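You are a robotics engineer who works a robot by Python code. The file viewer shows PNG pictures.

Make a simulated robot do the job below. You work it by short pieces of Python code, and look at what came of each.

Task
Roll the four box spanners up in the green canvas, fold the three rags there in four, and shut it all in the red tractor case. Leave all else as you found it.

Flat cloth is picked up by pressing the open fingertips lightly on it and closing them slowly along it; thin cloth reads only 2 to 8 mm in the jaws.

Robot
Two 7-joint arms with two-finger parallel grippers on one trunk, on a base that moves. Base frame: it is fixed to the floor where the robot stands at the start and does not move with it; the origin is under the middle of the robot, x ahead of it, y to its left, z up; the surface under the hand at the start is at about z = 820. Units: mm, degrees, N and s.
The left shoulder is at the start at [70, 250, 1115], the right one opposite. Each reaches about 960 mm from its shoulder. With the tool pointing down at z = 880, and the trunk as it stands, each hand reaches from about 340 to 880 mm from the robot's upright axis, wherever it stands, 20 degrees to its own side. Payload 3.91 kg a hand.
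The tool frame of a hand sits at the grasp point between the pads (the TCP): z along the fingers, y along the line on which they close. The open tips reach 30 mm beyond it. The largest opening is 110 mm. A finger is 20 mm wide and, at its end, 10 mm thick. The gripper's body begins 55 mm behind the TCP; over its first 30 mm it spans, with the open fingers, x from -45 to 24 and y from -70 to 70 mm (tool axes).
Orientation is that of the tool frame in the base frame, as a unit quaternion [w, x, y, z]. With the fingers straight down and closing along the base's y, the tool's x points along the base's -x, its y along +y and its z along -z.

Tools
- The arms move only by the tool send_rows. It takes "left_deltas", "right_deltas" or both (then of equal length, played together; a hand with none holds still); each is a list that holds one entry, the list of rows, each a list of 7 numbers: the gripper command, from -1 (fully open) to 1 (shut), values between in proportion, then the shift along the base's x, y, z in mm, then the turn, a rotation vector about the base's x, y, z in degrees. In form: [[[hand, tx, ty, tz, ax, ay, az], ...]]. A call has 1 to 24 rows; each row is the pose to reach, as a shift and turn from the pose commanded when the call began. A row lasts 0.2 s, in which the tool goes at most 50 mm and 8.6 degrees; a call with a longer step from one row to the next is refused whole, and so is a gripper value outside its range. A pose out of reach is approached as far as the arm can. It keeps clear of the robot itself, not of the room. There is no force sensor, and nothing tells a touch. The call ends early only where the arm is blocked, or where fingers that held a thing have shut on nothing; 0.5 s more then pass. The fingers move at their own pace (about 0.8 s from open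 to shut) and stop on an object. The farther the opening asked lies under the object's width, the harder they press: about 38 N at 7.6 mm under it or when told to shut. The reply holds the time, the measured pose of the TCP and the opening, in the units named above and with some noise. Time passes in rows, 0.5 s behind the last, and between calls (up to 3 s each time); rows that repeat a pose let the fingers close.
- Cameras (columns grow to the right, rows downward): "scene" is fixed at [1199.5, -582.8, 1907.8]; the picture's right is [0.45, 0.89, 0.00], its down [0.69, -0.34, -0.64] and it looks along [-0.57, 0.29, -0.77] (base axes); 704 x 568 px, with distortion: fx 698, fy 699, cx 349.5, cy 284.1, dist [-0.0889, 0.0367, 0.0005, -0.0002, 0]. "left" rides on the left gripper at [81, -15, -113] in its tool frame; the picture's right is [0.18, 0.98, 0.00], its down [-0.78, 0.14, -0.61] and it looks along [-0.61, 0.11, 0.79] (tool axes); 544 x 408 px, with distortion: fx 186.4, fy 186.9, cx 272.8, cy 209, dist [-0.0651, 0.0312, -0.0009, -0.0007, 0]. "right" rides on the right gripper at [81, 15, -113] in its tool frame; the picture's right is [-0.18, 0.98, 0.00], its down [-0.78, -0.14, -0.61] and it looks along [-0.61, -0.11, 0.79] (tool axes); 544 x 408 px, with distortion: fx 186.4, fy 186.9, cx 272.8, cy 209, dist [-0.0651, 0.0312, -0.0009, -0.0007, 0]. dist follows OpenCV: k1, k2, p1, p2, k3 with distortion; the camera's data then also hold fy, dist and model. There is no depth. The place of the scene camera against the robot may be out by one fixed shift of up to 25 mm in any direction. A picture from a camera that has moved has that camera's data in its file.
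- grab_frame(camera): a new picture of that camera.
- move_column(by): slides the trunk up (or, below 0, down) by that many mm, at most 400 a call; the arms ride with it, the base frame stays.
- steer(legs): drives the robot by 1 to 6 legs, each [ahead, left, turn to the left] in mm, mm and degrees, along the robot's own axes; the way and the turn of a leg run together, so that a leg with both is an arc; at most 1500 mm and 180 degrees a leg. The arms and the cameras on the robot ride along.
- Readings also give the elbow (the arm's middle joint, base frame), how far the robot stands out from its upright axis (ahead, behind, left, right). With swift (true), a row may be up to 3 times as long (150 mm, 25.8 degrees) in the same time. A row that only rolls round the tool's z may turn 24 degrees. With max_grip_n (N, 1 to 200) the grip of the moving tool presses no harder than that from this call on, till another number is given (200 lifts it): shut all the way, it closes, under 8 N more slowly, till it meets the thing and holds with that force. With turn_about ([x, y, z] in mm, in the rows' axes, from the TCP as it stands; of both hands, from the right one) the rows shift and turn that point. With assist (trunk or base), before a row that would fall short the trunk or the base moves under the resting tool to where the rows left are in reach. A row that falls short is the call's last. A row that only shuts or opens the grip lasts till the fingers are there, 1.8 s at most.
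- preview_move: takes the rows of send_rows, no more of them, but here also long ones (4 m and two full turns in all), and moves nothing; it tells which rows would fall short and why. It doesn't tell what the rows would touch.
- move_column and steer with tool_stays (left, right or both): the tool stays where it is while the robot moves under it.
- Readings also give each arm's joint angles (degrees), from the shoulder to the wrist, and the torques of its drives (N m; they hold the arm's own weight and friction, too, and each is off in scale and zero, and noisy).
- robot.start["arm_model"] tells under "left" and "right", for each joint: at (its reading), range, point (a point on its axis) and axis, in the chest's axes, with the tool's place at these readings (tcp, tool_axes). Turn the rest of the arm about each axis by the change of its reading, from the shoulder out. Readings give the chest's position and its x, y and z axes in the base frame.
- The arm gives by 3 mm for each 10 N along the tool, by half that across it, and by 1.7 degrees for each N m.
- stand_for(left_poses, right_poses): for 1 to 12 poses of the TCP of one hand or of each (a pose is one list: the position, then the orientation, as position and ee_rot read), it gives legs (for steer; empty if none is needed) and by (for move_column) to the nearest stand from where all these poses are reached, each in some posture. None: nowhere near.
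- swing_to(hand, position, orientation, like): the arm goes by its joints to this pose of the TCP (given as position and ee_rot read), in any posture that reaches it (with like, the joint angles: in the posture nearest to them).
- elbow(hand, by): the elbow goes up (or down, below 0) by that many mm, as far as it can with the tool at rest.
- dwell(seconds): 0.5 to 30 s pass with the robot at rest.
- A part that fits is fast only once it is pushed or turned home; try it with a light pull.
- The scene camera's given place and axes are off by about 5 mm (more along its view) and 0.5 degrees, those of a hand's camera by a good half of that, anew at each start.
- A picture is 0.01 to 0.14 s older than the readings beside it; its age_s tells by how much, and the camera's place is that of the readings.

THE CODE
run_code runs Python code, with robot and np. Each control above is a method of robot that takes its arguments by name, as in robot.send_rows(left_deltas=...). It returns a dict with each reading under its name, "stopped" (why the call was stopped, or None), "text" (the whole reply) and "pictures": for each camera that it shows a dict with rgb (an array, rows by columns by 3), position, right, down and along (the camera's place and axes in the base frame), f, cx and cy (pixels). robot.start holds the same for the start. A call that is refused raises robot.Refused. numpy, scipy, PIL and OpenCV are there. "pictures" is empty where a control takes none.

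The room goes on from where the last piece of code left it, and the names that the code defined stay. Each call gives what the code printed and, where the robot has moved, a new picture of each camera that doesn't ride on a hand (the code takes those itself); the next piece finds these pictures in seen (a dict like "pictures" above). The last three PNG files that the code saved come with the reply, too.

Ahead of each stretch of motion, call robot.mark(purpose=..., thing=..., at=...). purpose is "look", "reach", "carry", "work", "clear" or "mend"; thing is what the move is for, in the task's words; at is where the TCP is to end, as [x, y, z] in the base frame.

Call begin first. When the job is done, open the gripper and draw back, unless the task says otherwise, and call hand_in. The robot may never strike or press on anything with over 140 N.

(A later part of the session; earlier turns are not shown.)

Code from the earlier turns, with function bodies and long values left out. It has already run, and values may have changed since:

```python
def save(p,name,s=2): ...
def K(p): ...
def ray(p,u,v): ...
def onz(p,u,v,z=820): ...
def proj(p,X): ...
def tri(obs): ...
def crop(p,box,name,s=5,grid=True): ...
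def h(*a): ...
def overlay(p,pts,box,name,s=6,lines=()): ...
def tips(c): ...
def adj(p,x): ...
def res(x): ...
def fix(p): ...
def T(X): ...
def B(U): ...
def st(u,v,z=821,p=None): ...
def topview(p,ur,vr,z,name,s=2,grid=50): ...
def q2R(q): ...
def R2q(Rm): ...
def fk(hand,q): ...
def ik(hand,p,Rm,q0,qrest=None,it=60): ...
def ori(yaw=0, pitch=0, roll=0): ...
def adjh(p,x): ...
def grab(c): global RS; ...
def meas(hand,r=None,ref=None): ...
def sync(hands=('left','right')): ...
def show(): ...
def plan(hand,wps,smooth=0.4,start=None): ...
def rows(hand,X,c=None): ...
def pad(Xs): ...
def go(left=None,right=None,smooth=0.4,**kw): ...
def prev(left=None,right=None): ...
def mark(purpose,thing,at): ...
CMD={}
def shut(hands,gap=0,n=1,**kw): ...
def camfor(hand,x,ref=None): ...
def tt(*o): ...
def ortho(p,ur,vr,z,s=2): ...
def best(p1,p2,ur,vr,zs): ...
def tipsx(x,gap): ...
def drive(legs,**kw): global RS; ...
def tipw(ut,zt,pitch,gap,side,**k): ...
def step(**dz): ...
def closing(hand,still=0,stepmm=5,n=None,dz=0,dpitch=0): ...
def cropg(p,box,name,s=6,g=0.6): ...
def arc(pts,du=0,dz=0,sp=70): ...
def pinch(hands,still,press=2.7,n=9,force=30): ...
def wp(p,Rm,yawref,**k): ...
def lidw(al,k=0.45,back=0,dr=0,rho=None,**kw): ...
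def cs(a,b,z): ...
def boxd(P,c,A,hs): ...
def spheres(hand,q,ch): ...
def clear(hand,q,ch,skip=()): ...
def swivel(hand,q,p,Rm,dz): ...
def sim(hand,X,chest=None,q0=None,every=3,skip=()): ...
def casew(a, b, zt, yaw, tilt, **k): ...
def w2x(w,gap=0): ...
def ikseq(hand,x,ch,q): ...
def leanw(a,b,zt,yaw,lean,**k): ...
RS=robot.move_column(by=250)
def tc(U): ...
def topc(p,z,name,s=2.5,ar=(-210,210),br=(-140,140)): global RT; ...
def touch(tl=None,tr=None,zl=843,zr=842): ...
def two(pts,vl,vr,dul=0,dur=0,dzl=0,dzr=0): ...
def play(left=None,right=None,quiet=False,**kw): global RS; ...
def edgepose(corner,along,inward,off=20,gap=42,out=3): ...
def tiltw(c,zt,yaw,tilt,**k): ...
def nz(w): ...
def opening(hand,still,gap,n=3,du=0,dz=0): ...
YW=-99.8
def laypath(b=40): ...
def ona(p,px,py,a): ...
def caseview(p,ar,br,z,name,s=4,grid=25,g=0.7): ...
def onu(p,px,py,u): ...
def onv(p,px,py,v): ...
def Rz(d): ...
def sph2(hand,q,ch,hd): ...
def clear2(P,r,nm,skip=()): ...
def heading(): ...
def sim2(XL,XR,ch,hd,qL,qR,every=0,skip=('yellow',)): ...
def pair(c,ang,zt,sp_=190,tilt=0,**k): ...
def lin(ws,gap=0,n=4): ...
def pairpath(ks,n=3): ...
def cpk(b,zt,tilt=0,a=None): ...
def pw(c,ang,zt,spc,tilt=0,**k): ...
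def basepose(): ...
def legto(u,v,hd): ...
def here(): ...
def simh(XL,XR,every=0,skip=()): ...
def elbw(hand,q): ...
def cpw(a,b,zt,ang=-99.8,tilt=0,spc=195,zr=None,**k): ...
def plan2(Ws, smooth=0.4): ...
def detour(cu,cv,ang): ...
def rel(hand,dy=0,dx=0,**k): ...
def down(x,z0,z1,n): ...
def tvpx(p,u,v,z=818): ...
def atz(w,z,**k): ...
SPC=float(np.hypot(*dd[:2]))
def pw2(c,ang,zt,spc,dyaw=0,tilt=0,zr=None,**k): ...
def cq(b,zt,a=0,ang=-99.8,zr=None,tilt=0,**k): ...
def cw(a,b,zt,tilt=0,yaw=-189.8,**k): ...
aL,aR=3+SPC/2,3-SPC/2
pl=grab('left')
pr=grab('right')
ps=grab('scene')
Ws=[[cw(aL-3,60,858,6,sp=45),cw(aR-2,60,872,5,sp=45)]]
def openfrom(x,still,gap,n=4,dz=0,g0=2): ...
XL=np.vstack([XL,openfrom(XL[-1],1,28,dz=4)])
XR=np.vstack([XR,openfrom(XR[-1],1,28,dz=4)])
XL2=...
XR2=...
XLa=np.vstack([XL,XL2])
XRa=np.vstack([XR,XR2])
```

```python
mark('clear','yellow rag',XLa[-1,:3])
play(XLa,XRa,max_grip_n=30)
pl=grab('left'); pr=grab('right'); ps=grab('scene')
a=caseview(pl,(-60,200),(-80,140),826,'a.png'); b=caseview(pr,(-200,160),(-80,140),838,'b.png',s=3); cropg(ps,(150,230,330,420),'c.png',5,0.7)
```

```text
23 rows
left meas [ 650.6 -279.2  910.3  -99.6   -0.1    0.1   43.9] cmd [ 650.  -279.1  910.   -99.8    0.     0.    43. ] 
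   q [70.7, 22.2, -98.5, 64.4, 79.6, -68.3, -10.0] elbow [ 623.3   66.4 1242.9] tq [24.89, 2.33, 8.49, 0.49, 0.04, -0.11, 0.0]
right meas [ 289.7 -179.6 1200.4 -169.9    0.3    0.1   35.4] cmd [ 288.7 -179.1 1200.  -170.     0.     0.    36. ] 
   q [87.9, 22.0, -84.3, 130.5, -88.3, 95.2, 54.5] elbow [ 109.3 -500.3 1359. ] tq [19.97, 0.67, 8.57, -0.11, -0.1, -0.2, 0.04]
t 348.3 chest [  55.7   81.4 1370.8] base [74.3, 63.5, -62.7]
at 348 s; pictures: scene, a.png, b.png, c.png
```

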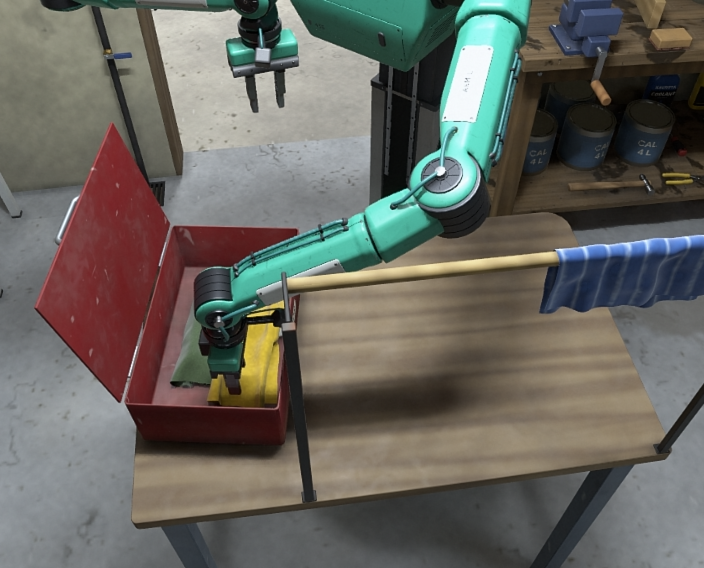

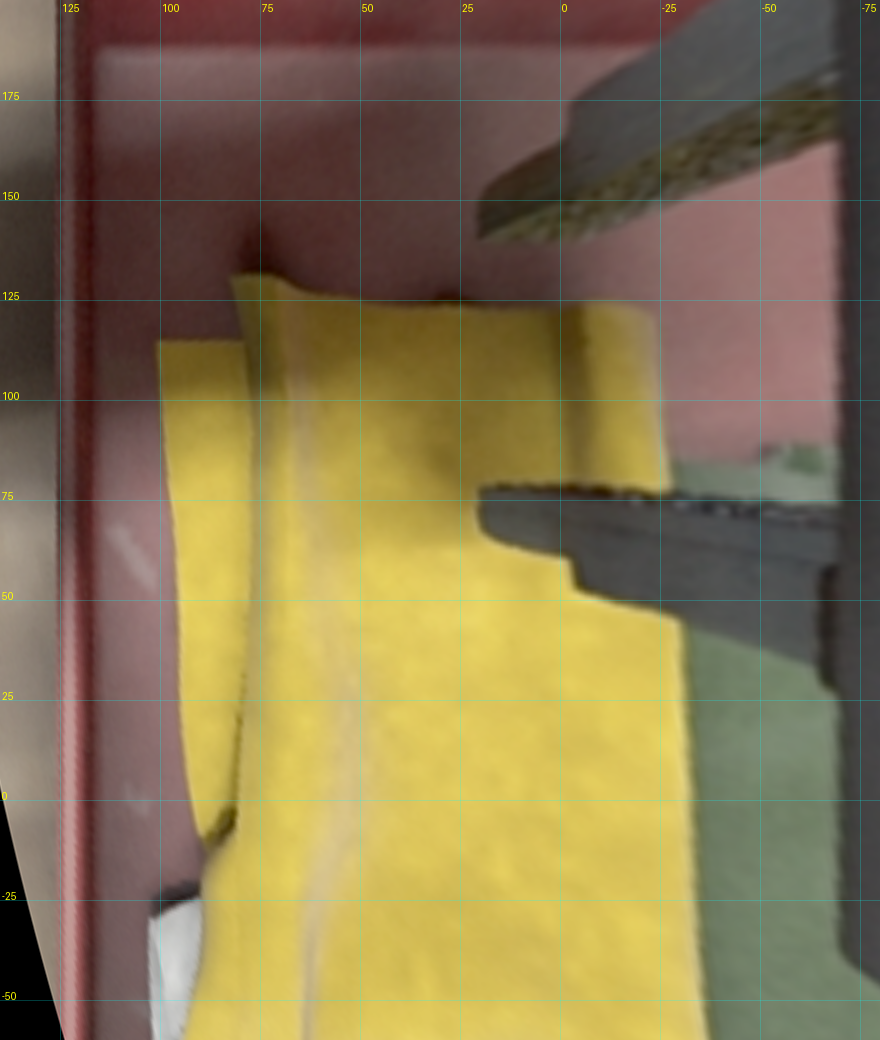

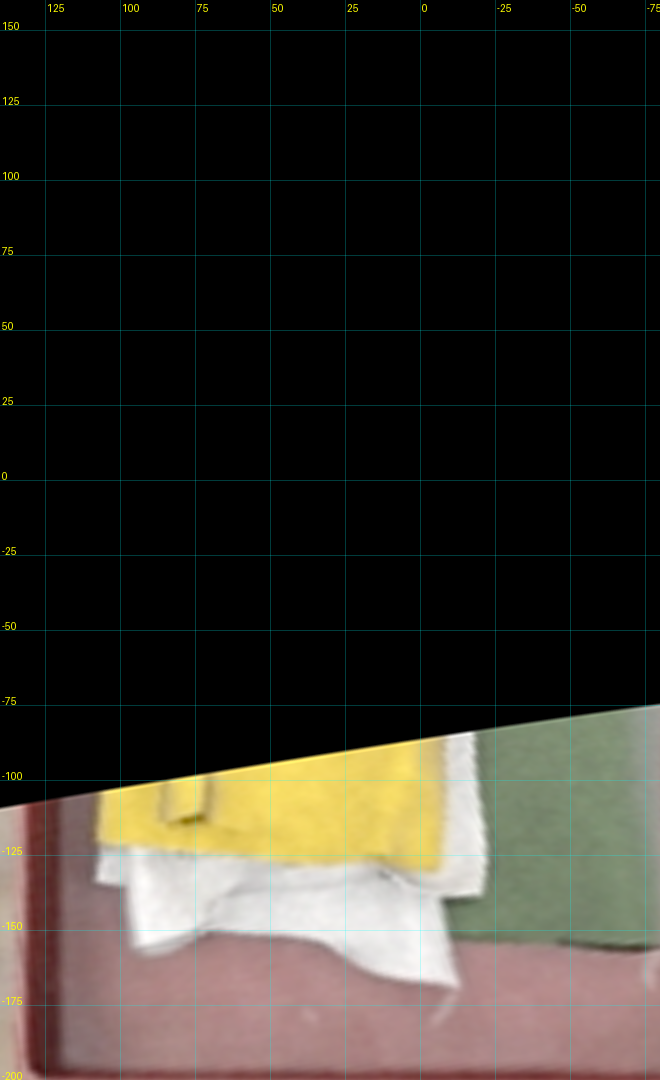

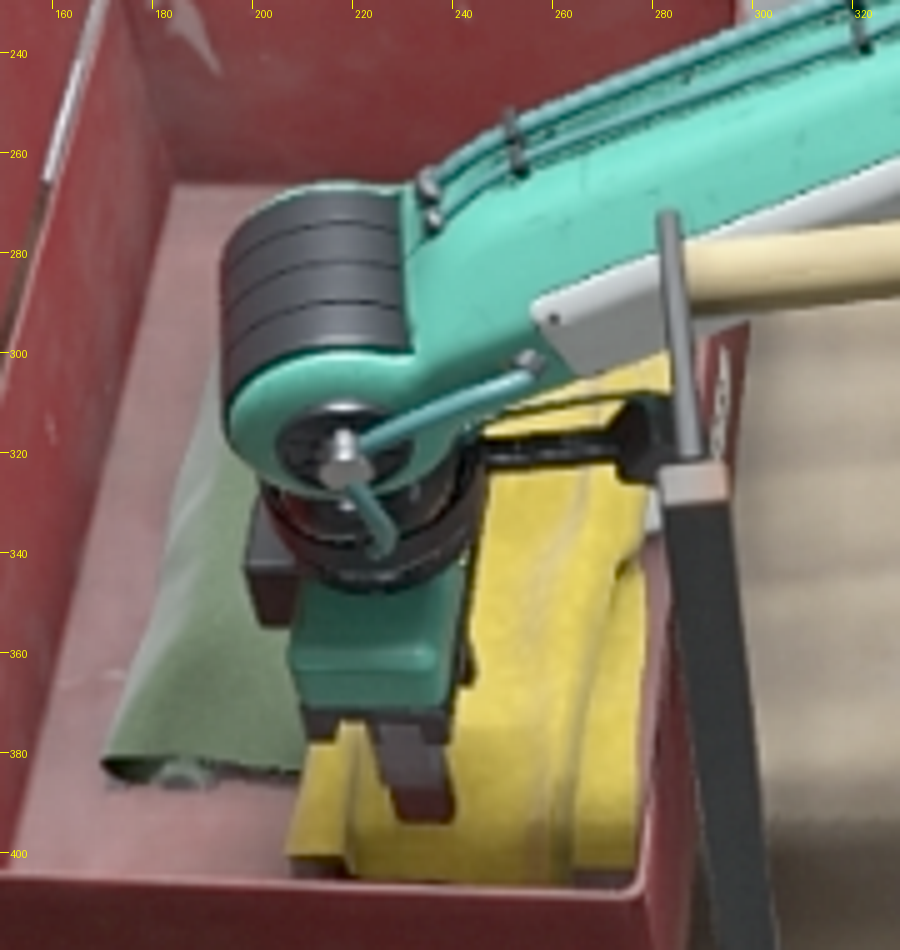

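```python
w=casew(106,36,822,YW,2)
mark('reach','yellow rag',np.array([w['u'],w['v'],852]))
XL=plan('left',[atz(w,866,sp=70),dict(z=851,sp=22)],0.2); simh(XL,None)
play(XL,None)
pl=grab('left'); a=caseview(pl,(20,200),(-60,140),824,'a.png')
```

```text
{'left': [(9, 'wallL', 'cam', 7), 0, 40], 'right': [(195, 'lid', 'fore', 0), 0, 14], 'self': (221, 'upper', 'body', 6)}
8 rows
left meas [ 653.9 -282.2  852.   -99.6    1.8    0.5   43.9] cmd [ 653.6 -281.7  851.   -99.8    2.     0.3   43. ] 
   q [65.3, 17.6, -97.0, 53.0, 80.6, -65.2, -17.0] elbow [ 598.2   47.3 1207.1] tq [23.31, 3.36, 7.17, 0.71, -0.02, -0.08, 0.07]
right meas [ 289.7 -179.7 1200.4 -169.9    0.3    0.1   35.4] cmd [ 288.7 -179.1 1200.  -170.     0.     0.    36. ] 
   q [87.9, 21.9, -84.3, 130.5, -88.3, 95.2, 54.5] elbow [ 110.1 -500.  1359.1] tq [20.02, 0.86, 8.54, -0.29, -0.1, -0.19, 0.04]
t 350.1 chest [  55.8   81.3 1370.8] base [74.3, 63.5, -62.7]
at 350 s; pictures: scene, a.png
```

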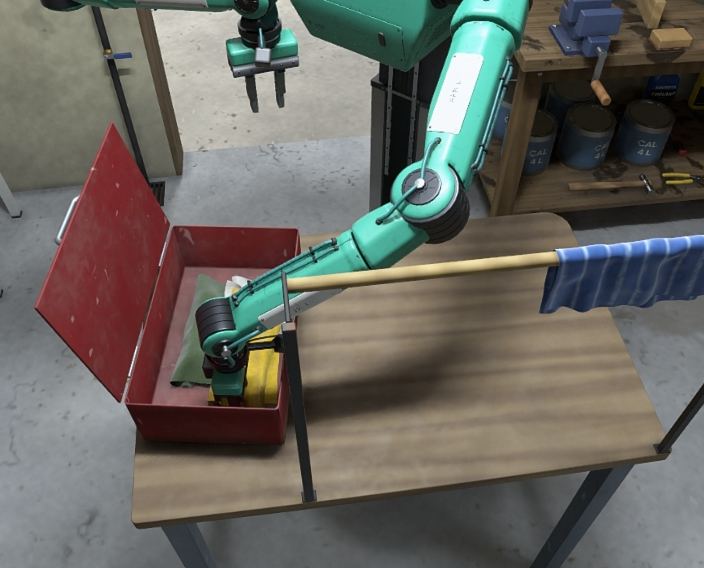

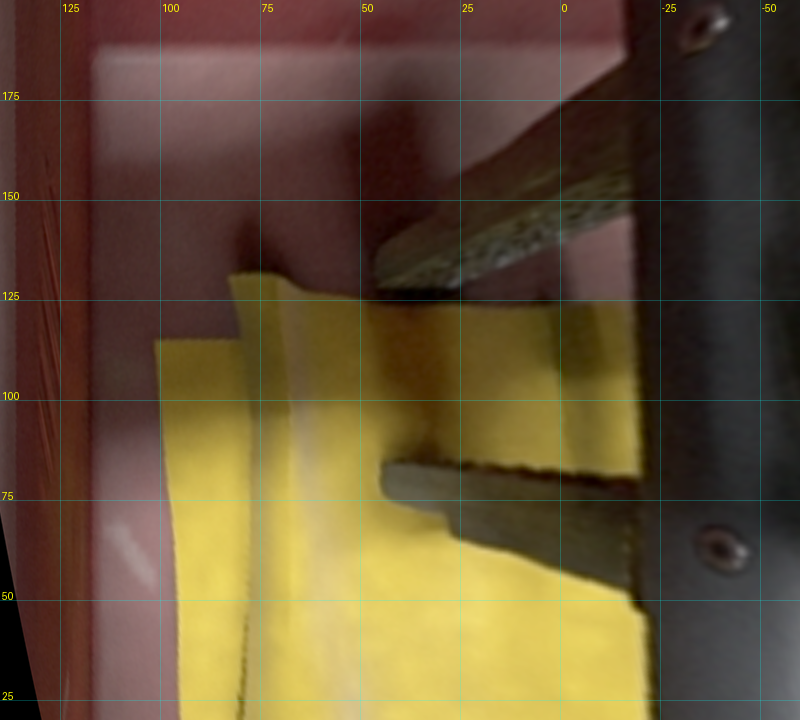

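```python
mark('reach','yellow rag',cs(86,36,850))
X=closing('left',-1,n=9); X[:,2]=849.0; X=np.vstack([[*CMD['left'][:2],849.0,*CMD['left'][3:]],X])
play(X,None,max_grip_n=25)
pl=grab('left'); a=caseview(pl,(0,180),(-60,140),824,'a.png')
```

```text
10 rows
left meas [ 634.9 -279.   851.2  -99.9    1.6    0.2    2.4] cmd [ 634.  -278.4  849.   -99.8    2.     0.3    0. ] 
   q [66.0, 18.8, -99.2, 57.9, 80.2, -64.1, -13.1] elbow [ 603.5   53.4 1210.1] tq [20.29, 2.11, 5.72, 0.82, 0.46, -0.41, 0.03]
right meas [ 289.6 -179.5 1200.4 -169.9    0.3    0.1   35.4] cmd [ 288.7 -179.1 1200.  -170.     0.     0.    36. ] 
   q [88.0, 22.0, -84.1, 130.5, -88.1, 95.2, 54.5] elbow [ 109.5 -500.1 1358. ] tq [20.23, 0.9, 8.47, -0.21, -0.12, -0.16, 0.04]
t 353.2 chest [  55.5   81.6 1369.2] base [74.3, 63.5, -62.7]
at 353 s; pictures: scene, a.png
```

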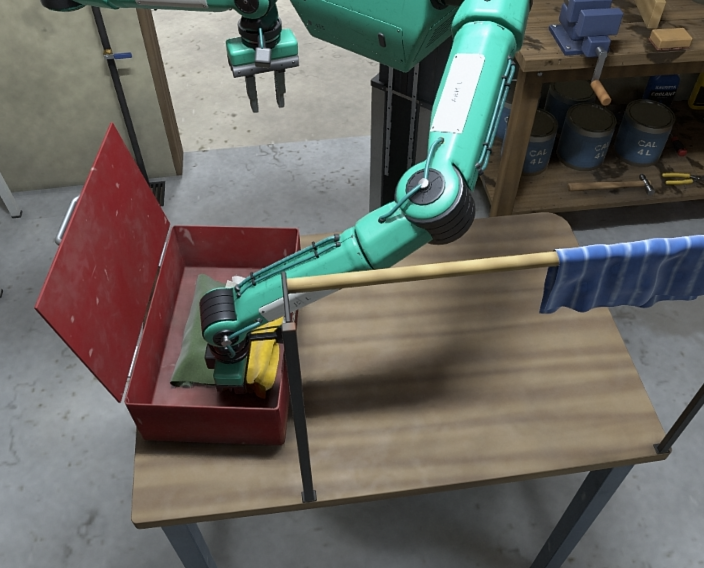

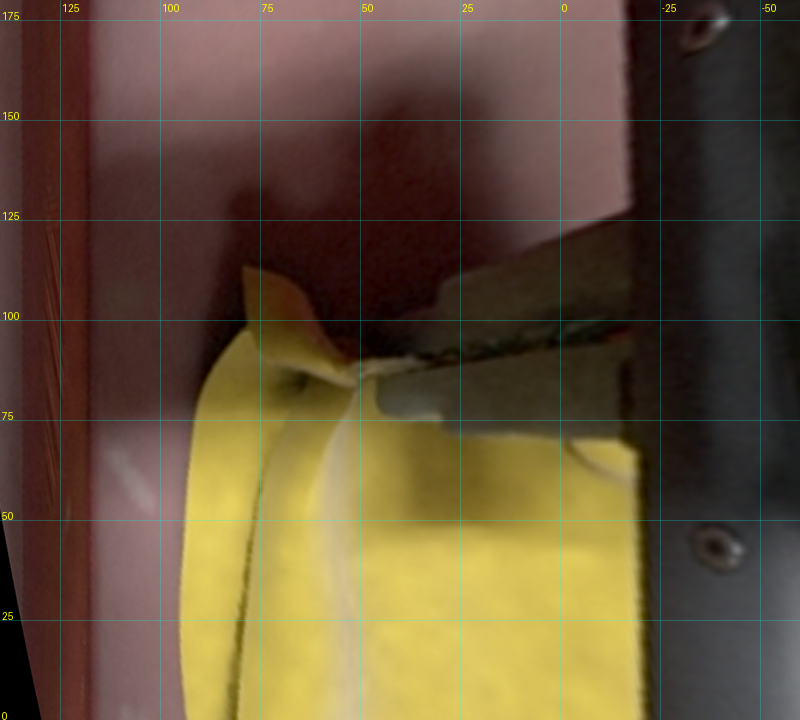

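```python
mark('work','yellow rag',cs(15,36,928))
X=plan('left',[casew(84,36,835,YW,2,sp=40),casew(66,36,872,YW,2,sp=70),casew(15,36,898,YW,3,sp=70)],0.3)
play(X,None,max_grip_n=25)
pl=grab('left'); ps=grab('scene'); a=caseview(pl,(-160,120),(-60,140),836,'a.png'); cropg(ps,(150,230,330,420),'c.png',5,0.7); cropg(pl,(150,40,380,230),'l.png',5,0.7)
```

```text
11 rows
left meas [ 564.4 -266.7  927.8  -99.9    3.2    0.5    2.4] cmd [ 564.5 -266.3  928.   -99.8    3.     0.5    0. ] 
   q [71.2, 24.2, -99.1, 79.3, 78.8, -70.4, 1.9] elbow [ 630.    77.9 1248.2] tq [22.6, 2.52, 9.35, 0.59, 0.05, -0.08, 0.1]
right meas [ 289.7 -179.7 1200.4 -169.9    0.3    0.1   35.4] cmd [ 288.7 -179.1 1200.  -170.     0.     0.    36. ] 
   q [87.9, 22.0, -84.2, 130.5, -88.2, 95.2, 54.5] elbow [ 109.1 -500.2 1359.2] tq [20.35, 1.09, 8.54, -0.43, -0.14, -0.15, 0.03]
t 355.8 chest [  55.4   81.5 1370.4] base [74.3, 63.5, -62.7]
at 356 s; pictures: scene, a.png, c.png, l.png
```

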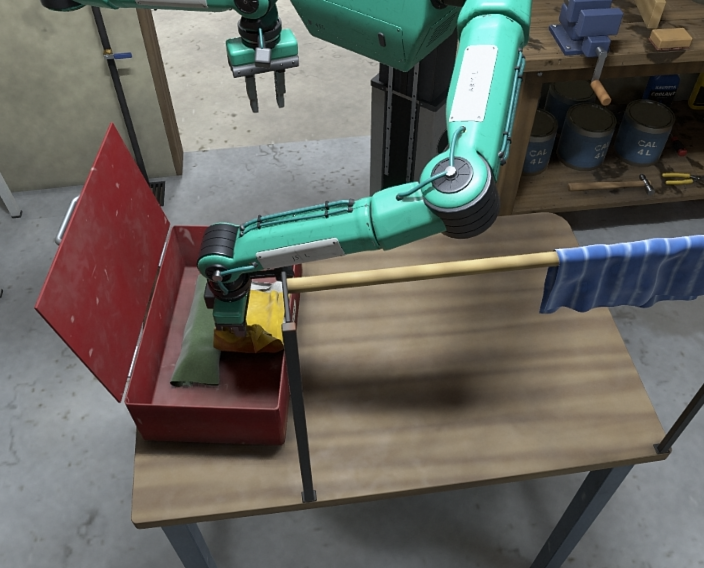

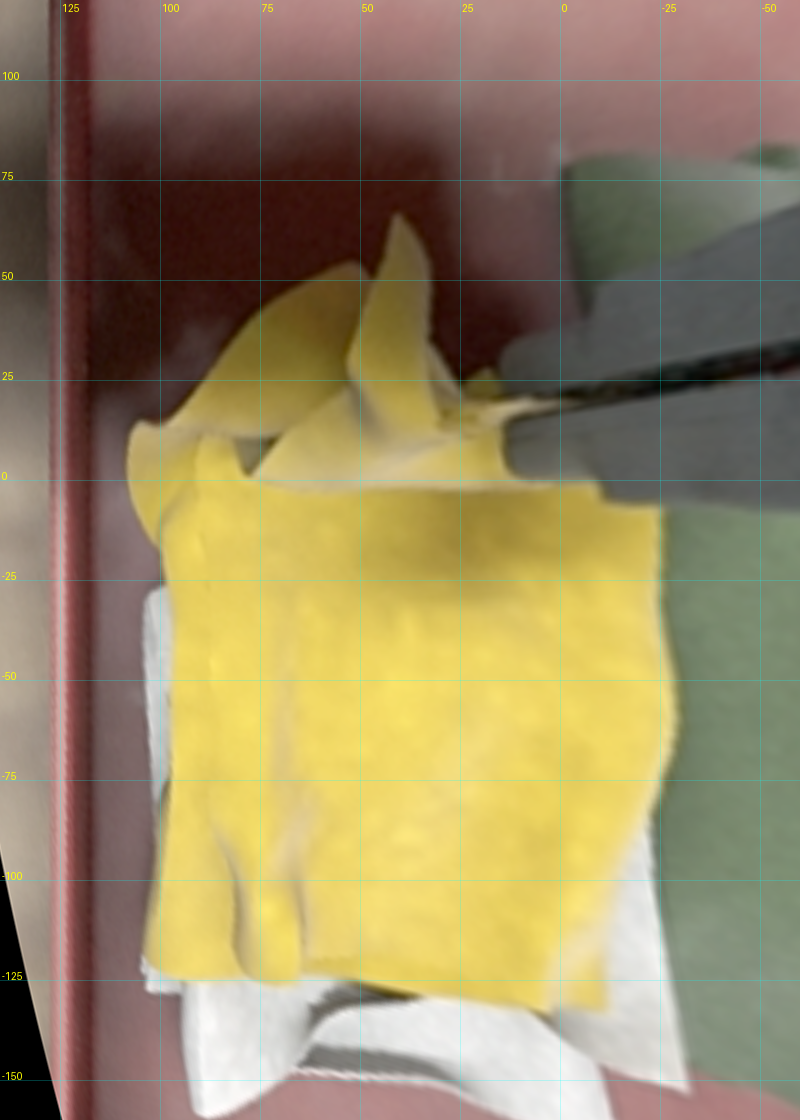

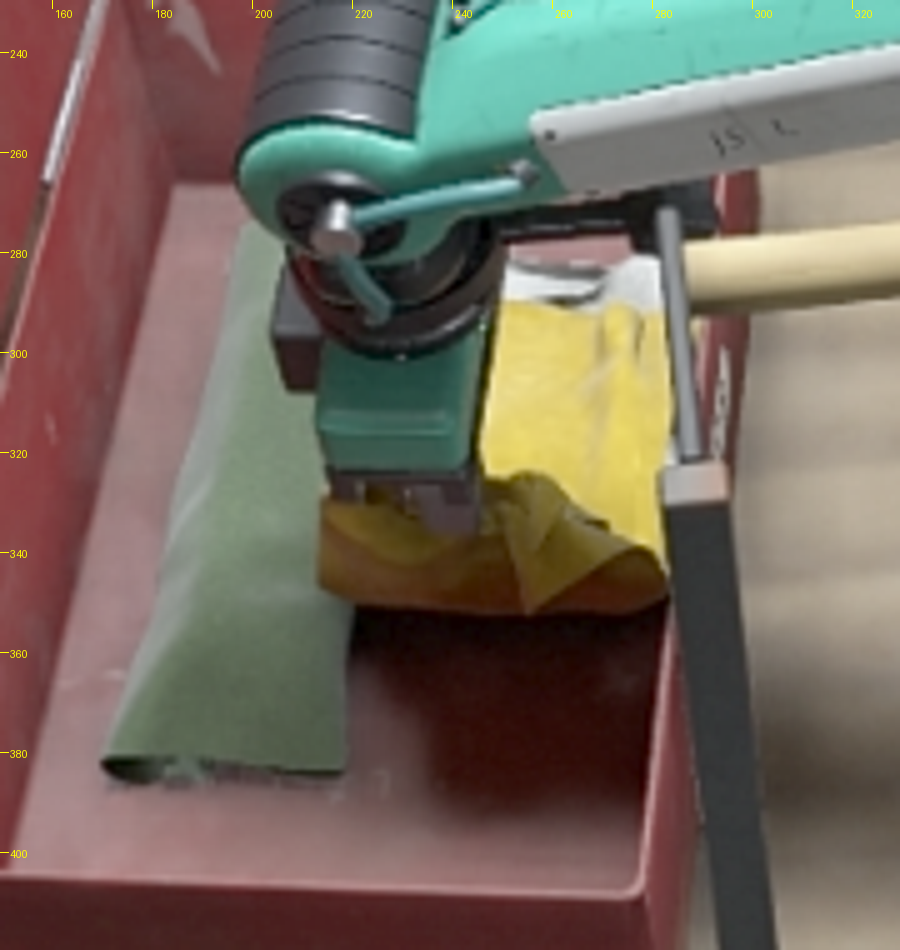

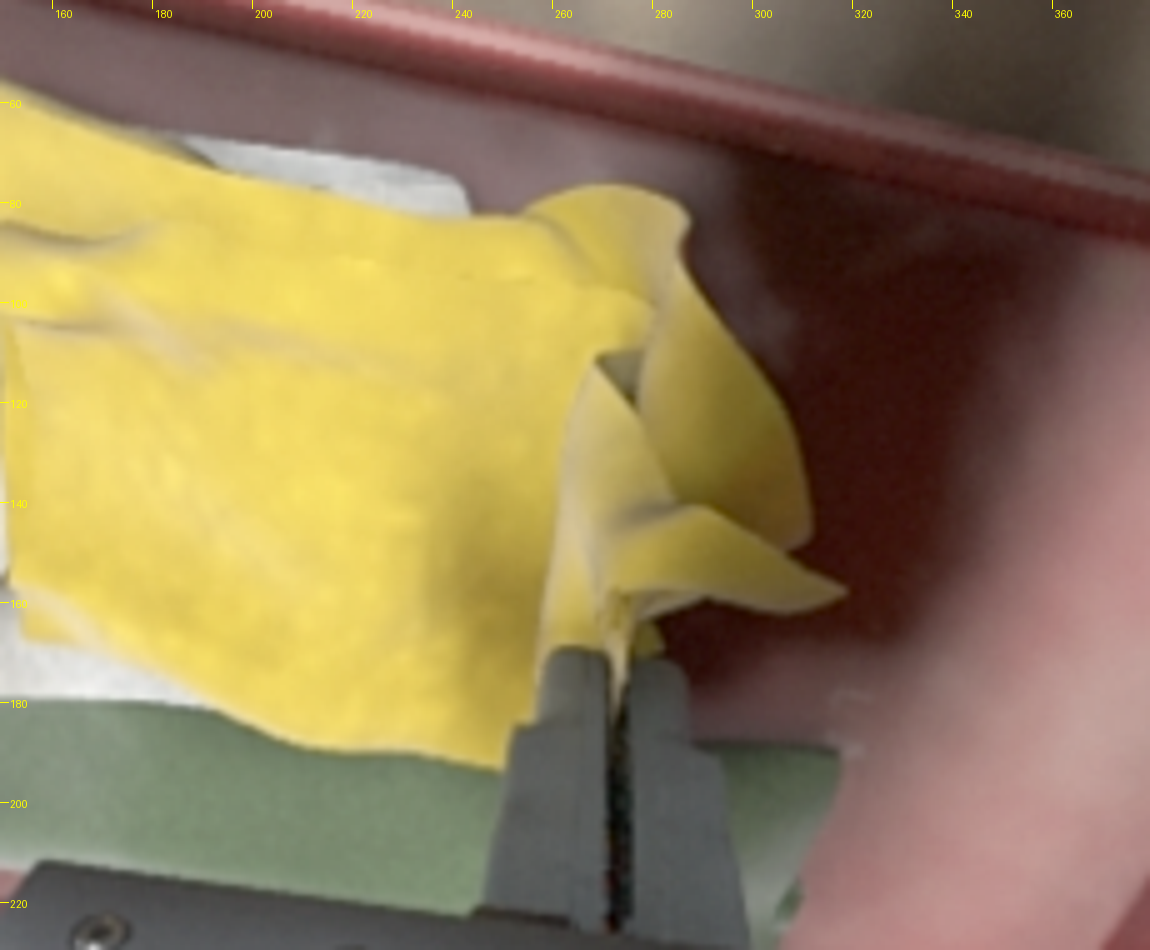

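```python
mark('work','yellow rag',cs(-80,36,897))
X=plan('left',[casew(-35,37,894,YW,4,sp=70),casew(-80,38,867,YW,4,sp=55)],0.3)
simh(X,None)
play(X,None,max_grip_n=25)
pl=grab('left'); ps=grab('scene'); a=caseview(pl,(-170,60),(-60,140),846,'a.png'); cropg(ps,(170,230,330,380),'c.png',6,0.7); cropg(pl,(170,40,420,230),'l.png',4,0.6)
```

```text
{'left': [(56, 'wallL', 'cam', 9), 0, 45], 'right': [(195, 'lid', 'fore', 0), 0, 14], 'self': (175, 'fore', 'cam', 9)}
10 rows
left meas [ 471.5 -247.8  897.6  -99.9    4.3    0.7    2.4] cmd [ 471.7 -248.3  896.9  -99.8    3.9    0.7    0. ] 
   q [67.7, 22.1, -102.0, 88.3, 72.9, -68.7, 14.8] elbow [ 617.7   70.7 1222.9] tq [20.4, 0.62, 9.33, 1.82, 0.04, -0.13, 0.05]
right meas [ 289.6 -179.7 1200.4 -169.9    0.3    0.1   35.4] cmd [ 288.7 -179.1 1200.  -170.     0.     0.    36. ] 
   q [88.0, 22.0, -84.2, 130.4, -88.2, 95.2, 54.4] elbow [ 109.1 -500.2 1359.2] tq [20.14, 0.85, 8.42, -0.19, -0.14, -0.19, 0.0]
t 358.4 chest [  55.1   81.7 1369.9] base [74.3, 63.5, -62.7]
at 359 s; pictures: scene, a.png, c.png, l.png
```

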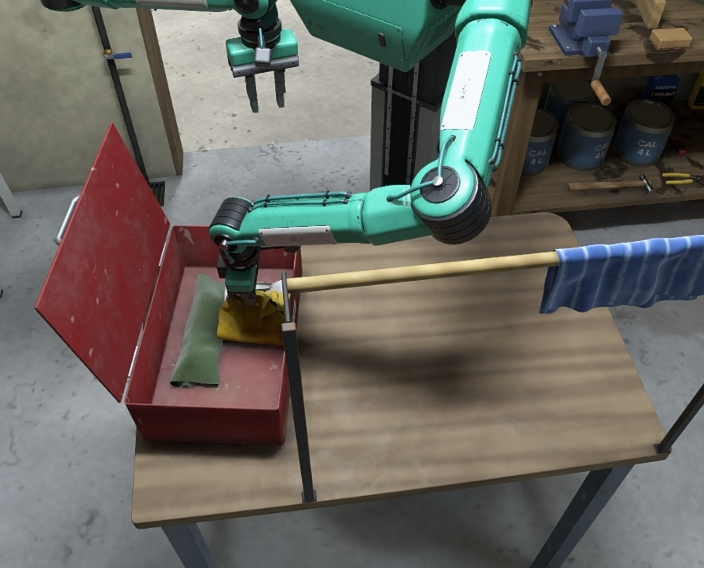

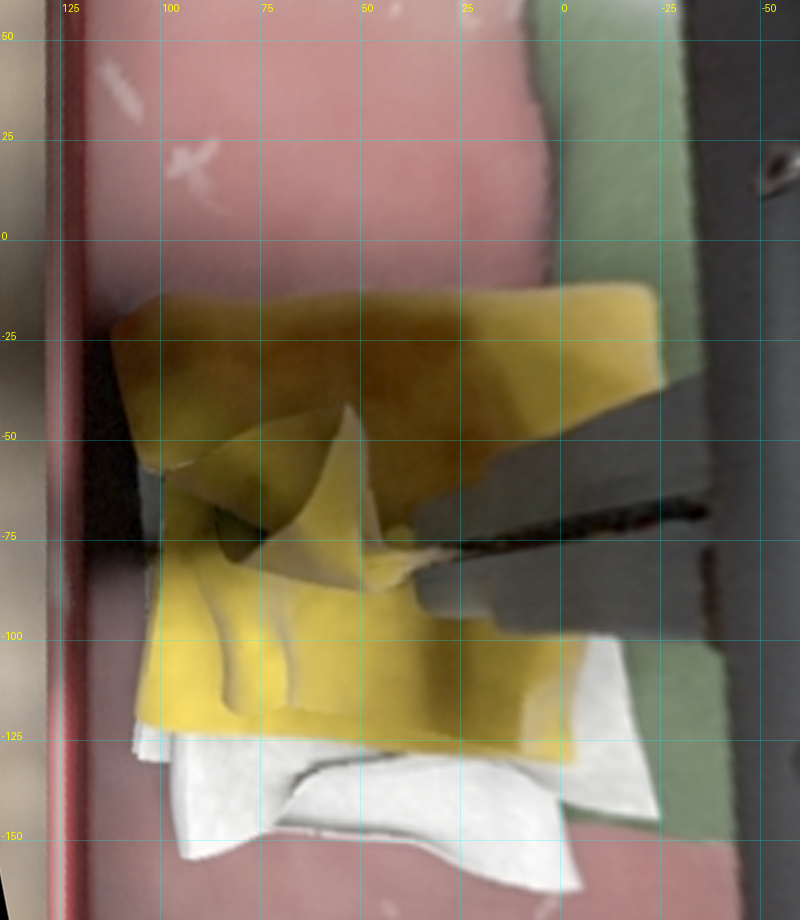

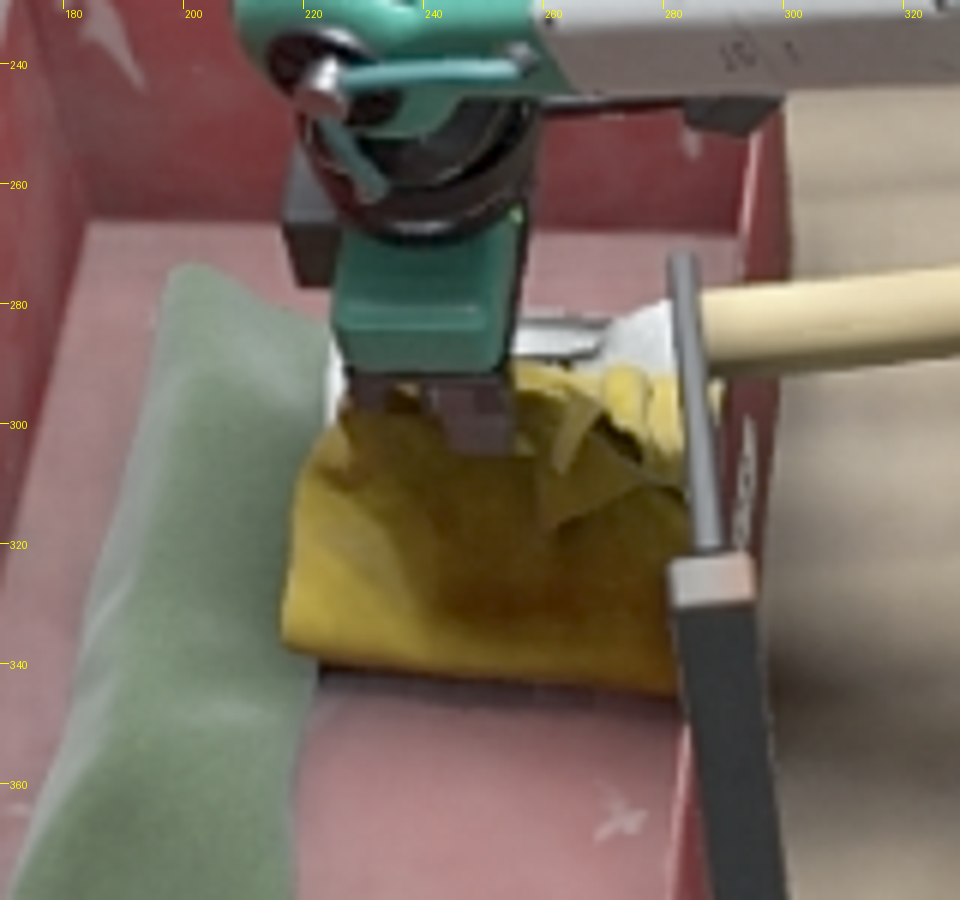

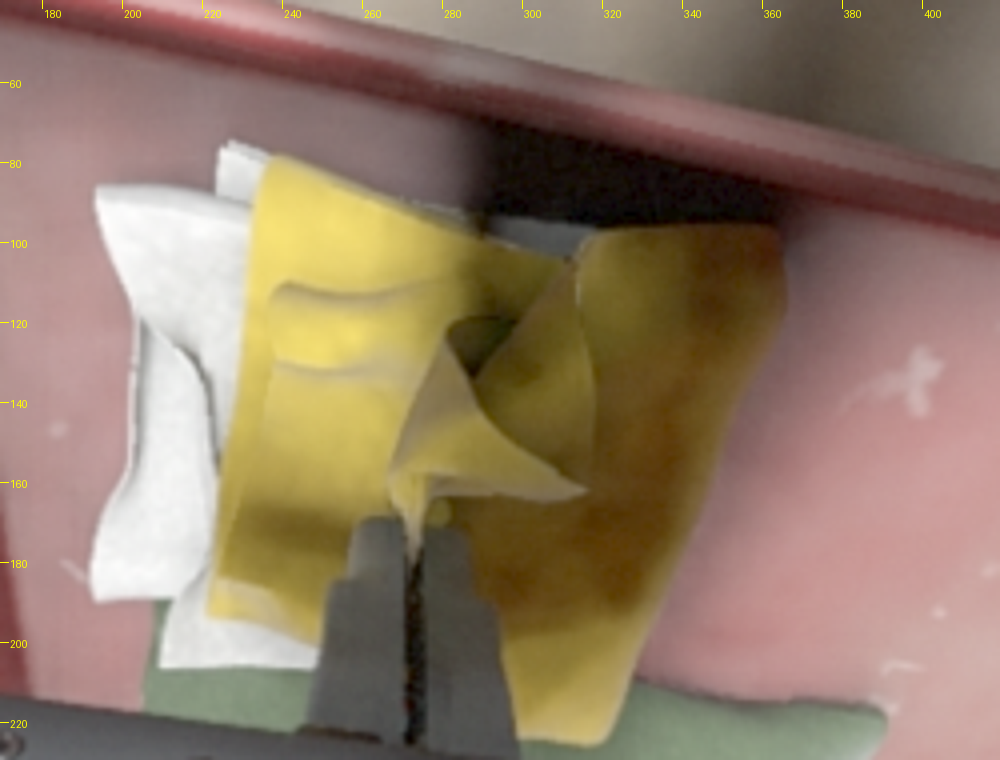

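```python
mark('clear','yellow rag',cs(-102,38,902))
play(opening('left',1,46,n=4,dz=1),None)
pl=grab('left'); ps=grab('scene'); a=caseview(pl,(-170,60),(-60,140),850,'a.png'); cropg(ps,(170,230,330,380),'c.png',6,0.7); cropg(pl,(170,40,420,230),'l.png',4,0.6)
```

```text
4 rows
left meas [ 450.3 -244.7  899.8  -99.9    3.8    0.7   46.2] cmd [ 450.3 -244.6  899.4  -99.8    3.9    0.7   46. ] 
   q [67.4, 21.4, -102.3, 90.9, 71.1, -69.5, 18.5] elbow [ 614.9   66.6 1220.9] tq [20.36, 1.78, 8.85, 1.59, 0.18, -0.11, 0.03]
right meas [ 289.5 -179.8 1200.4 -169.9    0.3    0.1   35.4] cmd [ 288.7 -179.1 1200.  -170.     0.     0.    36. ] 
   q [87.9, 22.0, -84.2, 130.4, -88.2, 95.2, 54.4] elbow [ 109.1 -500.2 1359.2] tq [20.15, 0.93, 8.49, -0.41, -0.11, -0.19, 0.01]
t 359.8 chest [  54.9   81.6 1369.9] base [74.3, 63.5, -62.7]
at 360 s; pictures: scene, a.png, c.png, l.png
```

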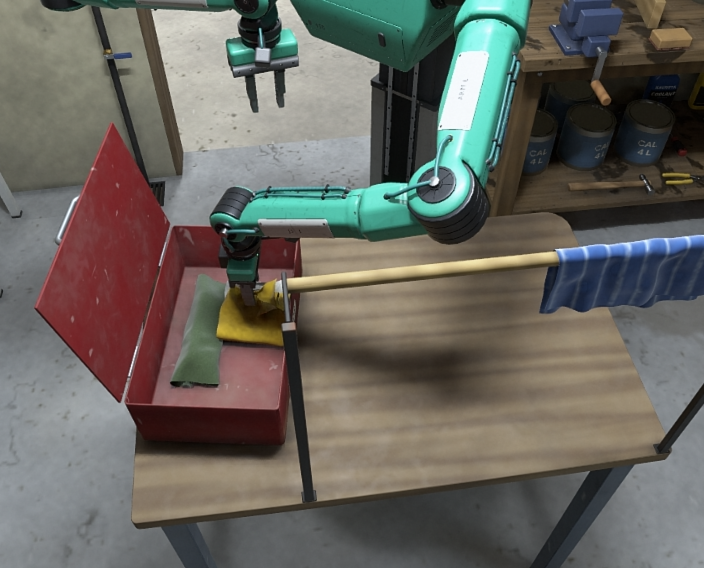

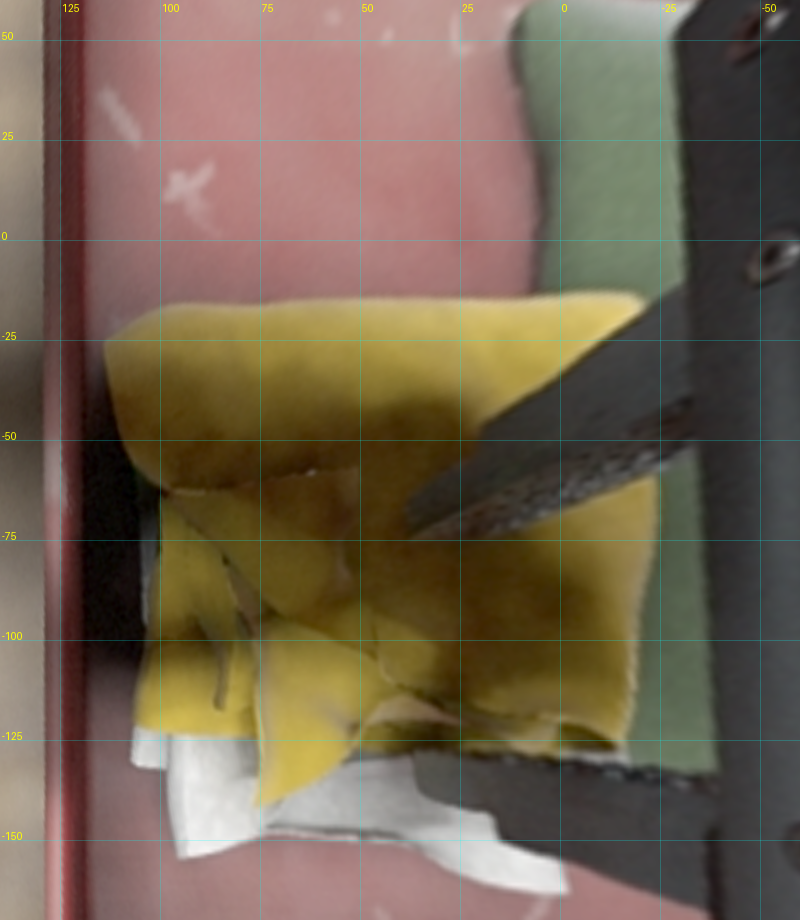

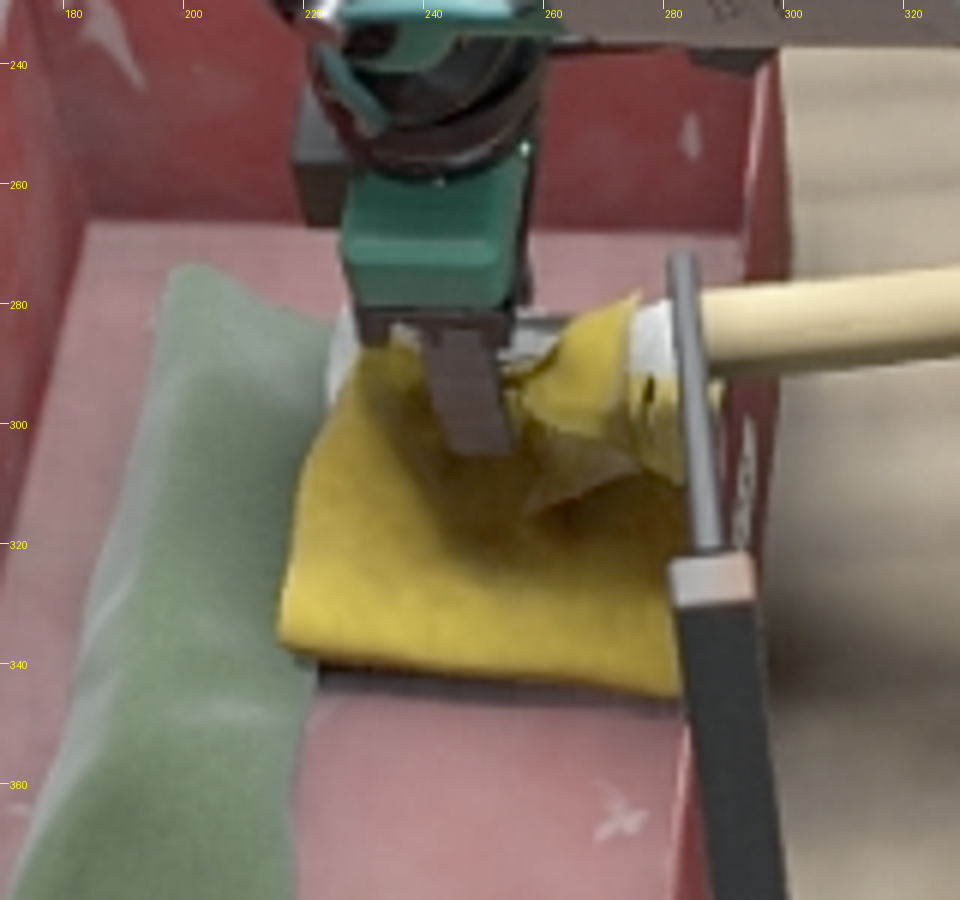

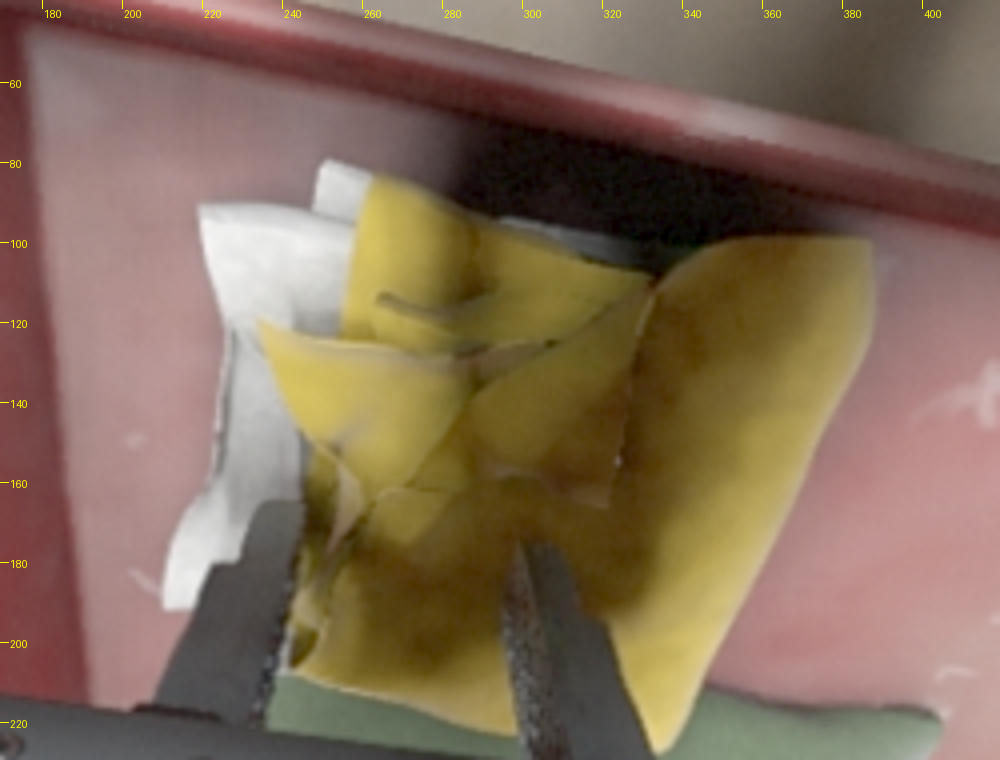

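```python
PLa=pl
mark('mend','yellow rag',cs(-30,40,915))
X=plan('left',[casew(-100,38,905,YW,2,gap=40,sp=90),casew(-30,40,895,YW,0,gap=6,sp=90)],0.3)
play(X,None)
pl=grab('left'); ps=grab('scene'); cropg(pl,(130,40,380,230),'l.png',4,0.6); cropg(ps,(170,230,330,380),'c.png',6,0.7); a=caseview(pl,(-170,60),(-60,140),855,'a.png')
```

```text
8 rows
left meas [ 519.4 -254.6  925.4  -99.9   -0.1    0.2    6.5] cmd [ 519.2 -254.5  925.   -99.8    0.     0.     6. ] 
   q [71.4, 24.0, -101.6, 87.6, 72.6, -70.9, 12.4] elbow [ 629.3   76.6 1245.9] tq [22.34, 1.33, 9.78, 1.28, -0.09, -0.17, 0.1]
right meas [ 289.8 -179.5 1200.4 -169.9    0.3    0.1   35.4] cmd [ 288.7 -179.1 1200.  -170.     0.     0.    36. ] 
   q [88.1, 22.0, -84.1, 130.5, -88.0, 95.3, 54.5] elbow [ 109.1 -500.2 1357.9] tq [20.0, 0.44, 8.57, -0.21, -0.12, -0.19, 0.03]
t 361.5 chest [  55.6   81.5 1368.8] base [74.3, 63.5, -62.7]
at 362 s; pictures: scene, l.png, c.png, a.png
```

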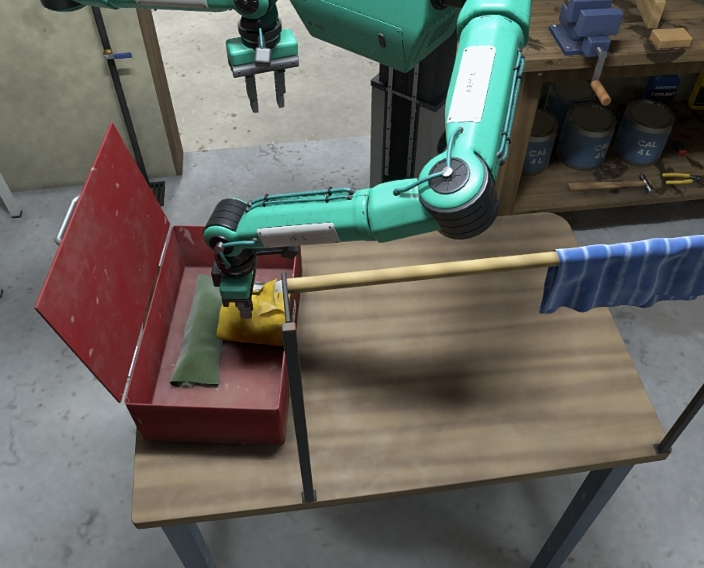

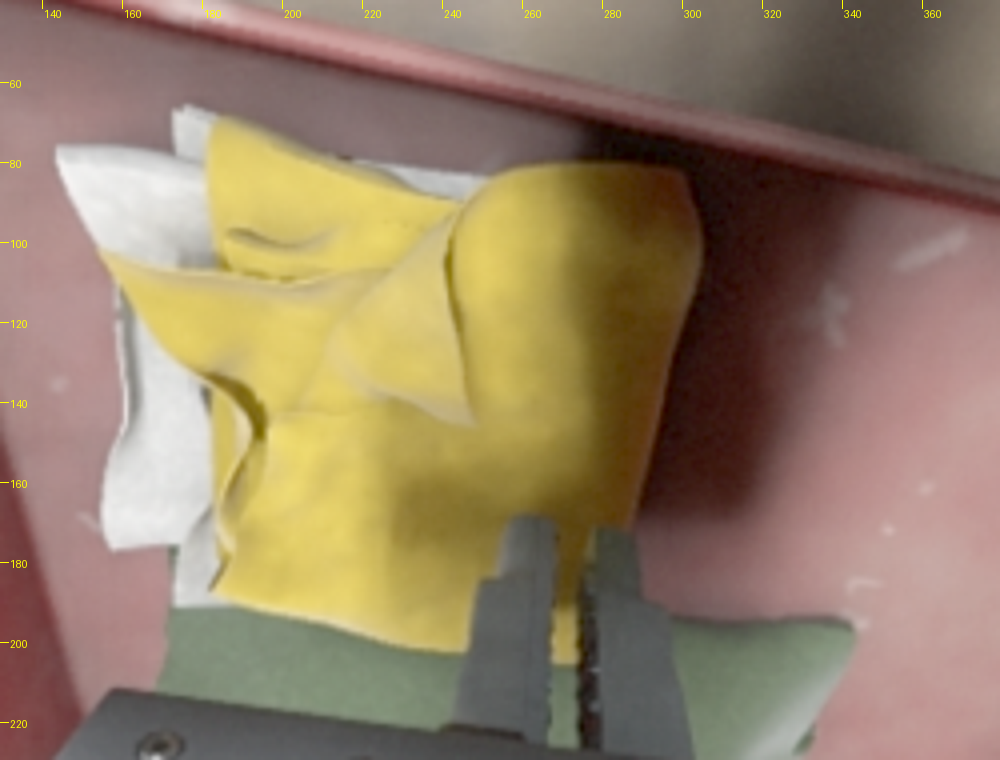

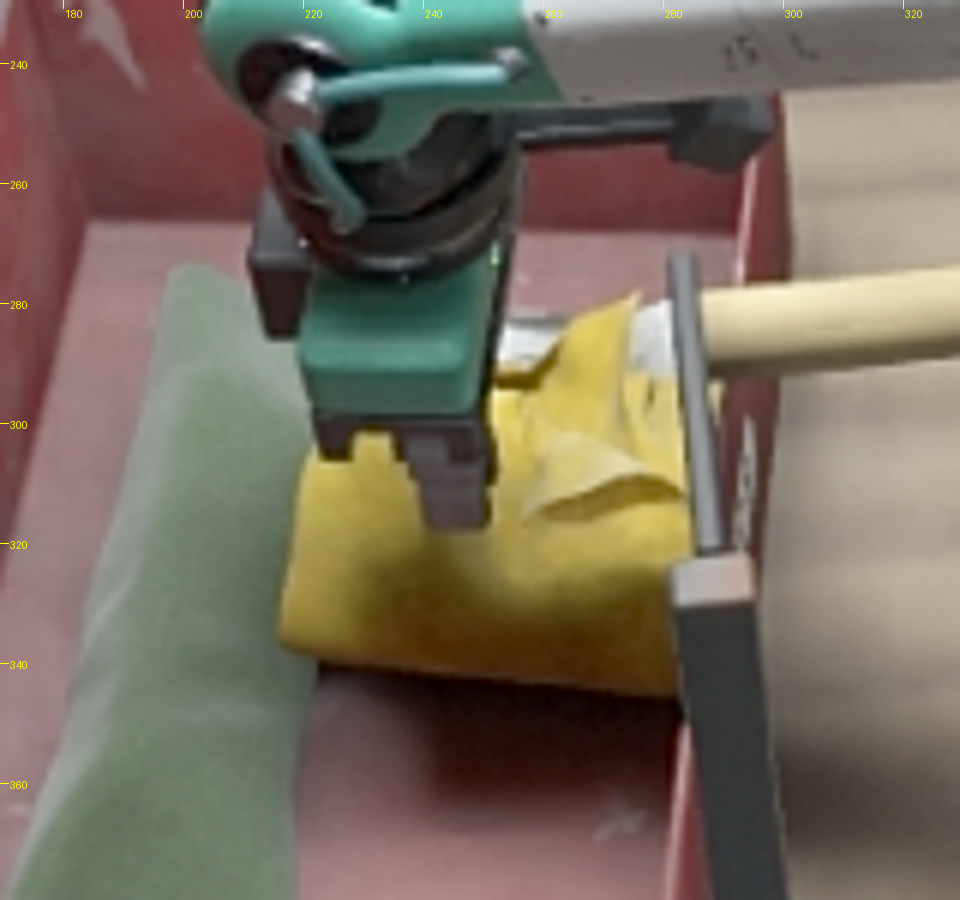

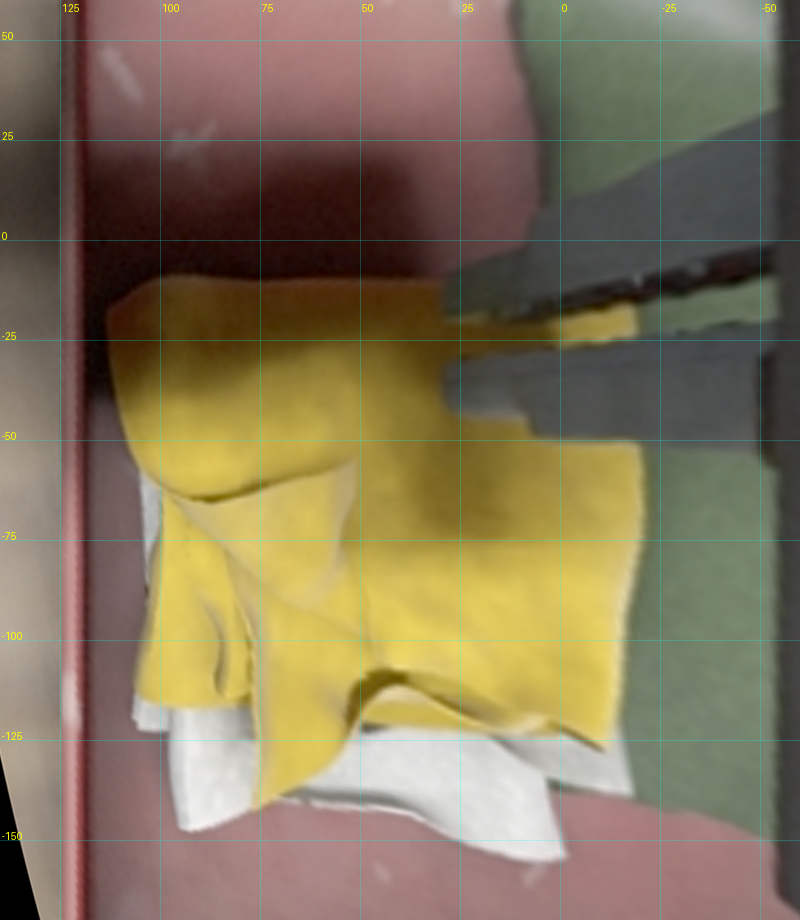

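```python
for nm,a_,b_,s_ in [('flap tip',(321.5,166),(248,146),(256.5,315.7)),('hinge end',(333,112),(243.5,92),(283,312)),('L3 corner',(233.5,119),(155,102),(275.5,278)),('fold corner',(241,206),(182,187.5),None),('L1 corner',(263,83.5),(184,69),(290,293)),('hem arch',(326,135),(241.5,112),(274,309)),('white corner',(219,90),(143.5,76),None)]:
    X,e=tt((PLa,*a_),(pl,*b_)); s=''
    if s_: 
        X2,e2=tt((ps,*s_),(pl,*b_)); s=(tc(X2).round(),e2)
    print(nm,tc(X).round(),e,s)
cropg(pl,(190,70,300,180),'l.png',8,0.9)
```

```text
flap tip [-56.  49. 847.] [0.8, 0.8] (array([-56.,  48., 843.]), [0.6, 0.6])
hinge end [-64.  98. 855.] [0.2, 0.2] (array([-65.,  97., 845.]), [0.5, 0.5])
L3 corner [-141.   78.  857.] [0.5, 0.5] (array([-144.,   76.,  851.]), [0.1, 0.1])
fold corner [-128.  -12.  852.] [0.5, 0.5] 
L1 corner [-123.  104.  829.] [0.4, 0.4] (array([-122.,  105.,  833.]), [0.5, 0.5])
hem arch [-64.  82. 857.] [0.5, 0.5] (array([-64.,  82., 854.]), [0.0, 0.0])
white corner [-160.   93.  832.] [0.7, 0.7]
at 362 s; pictures: l.png
```

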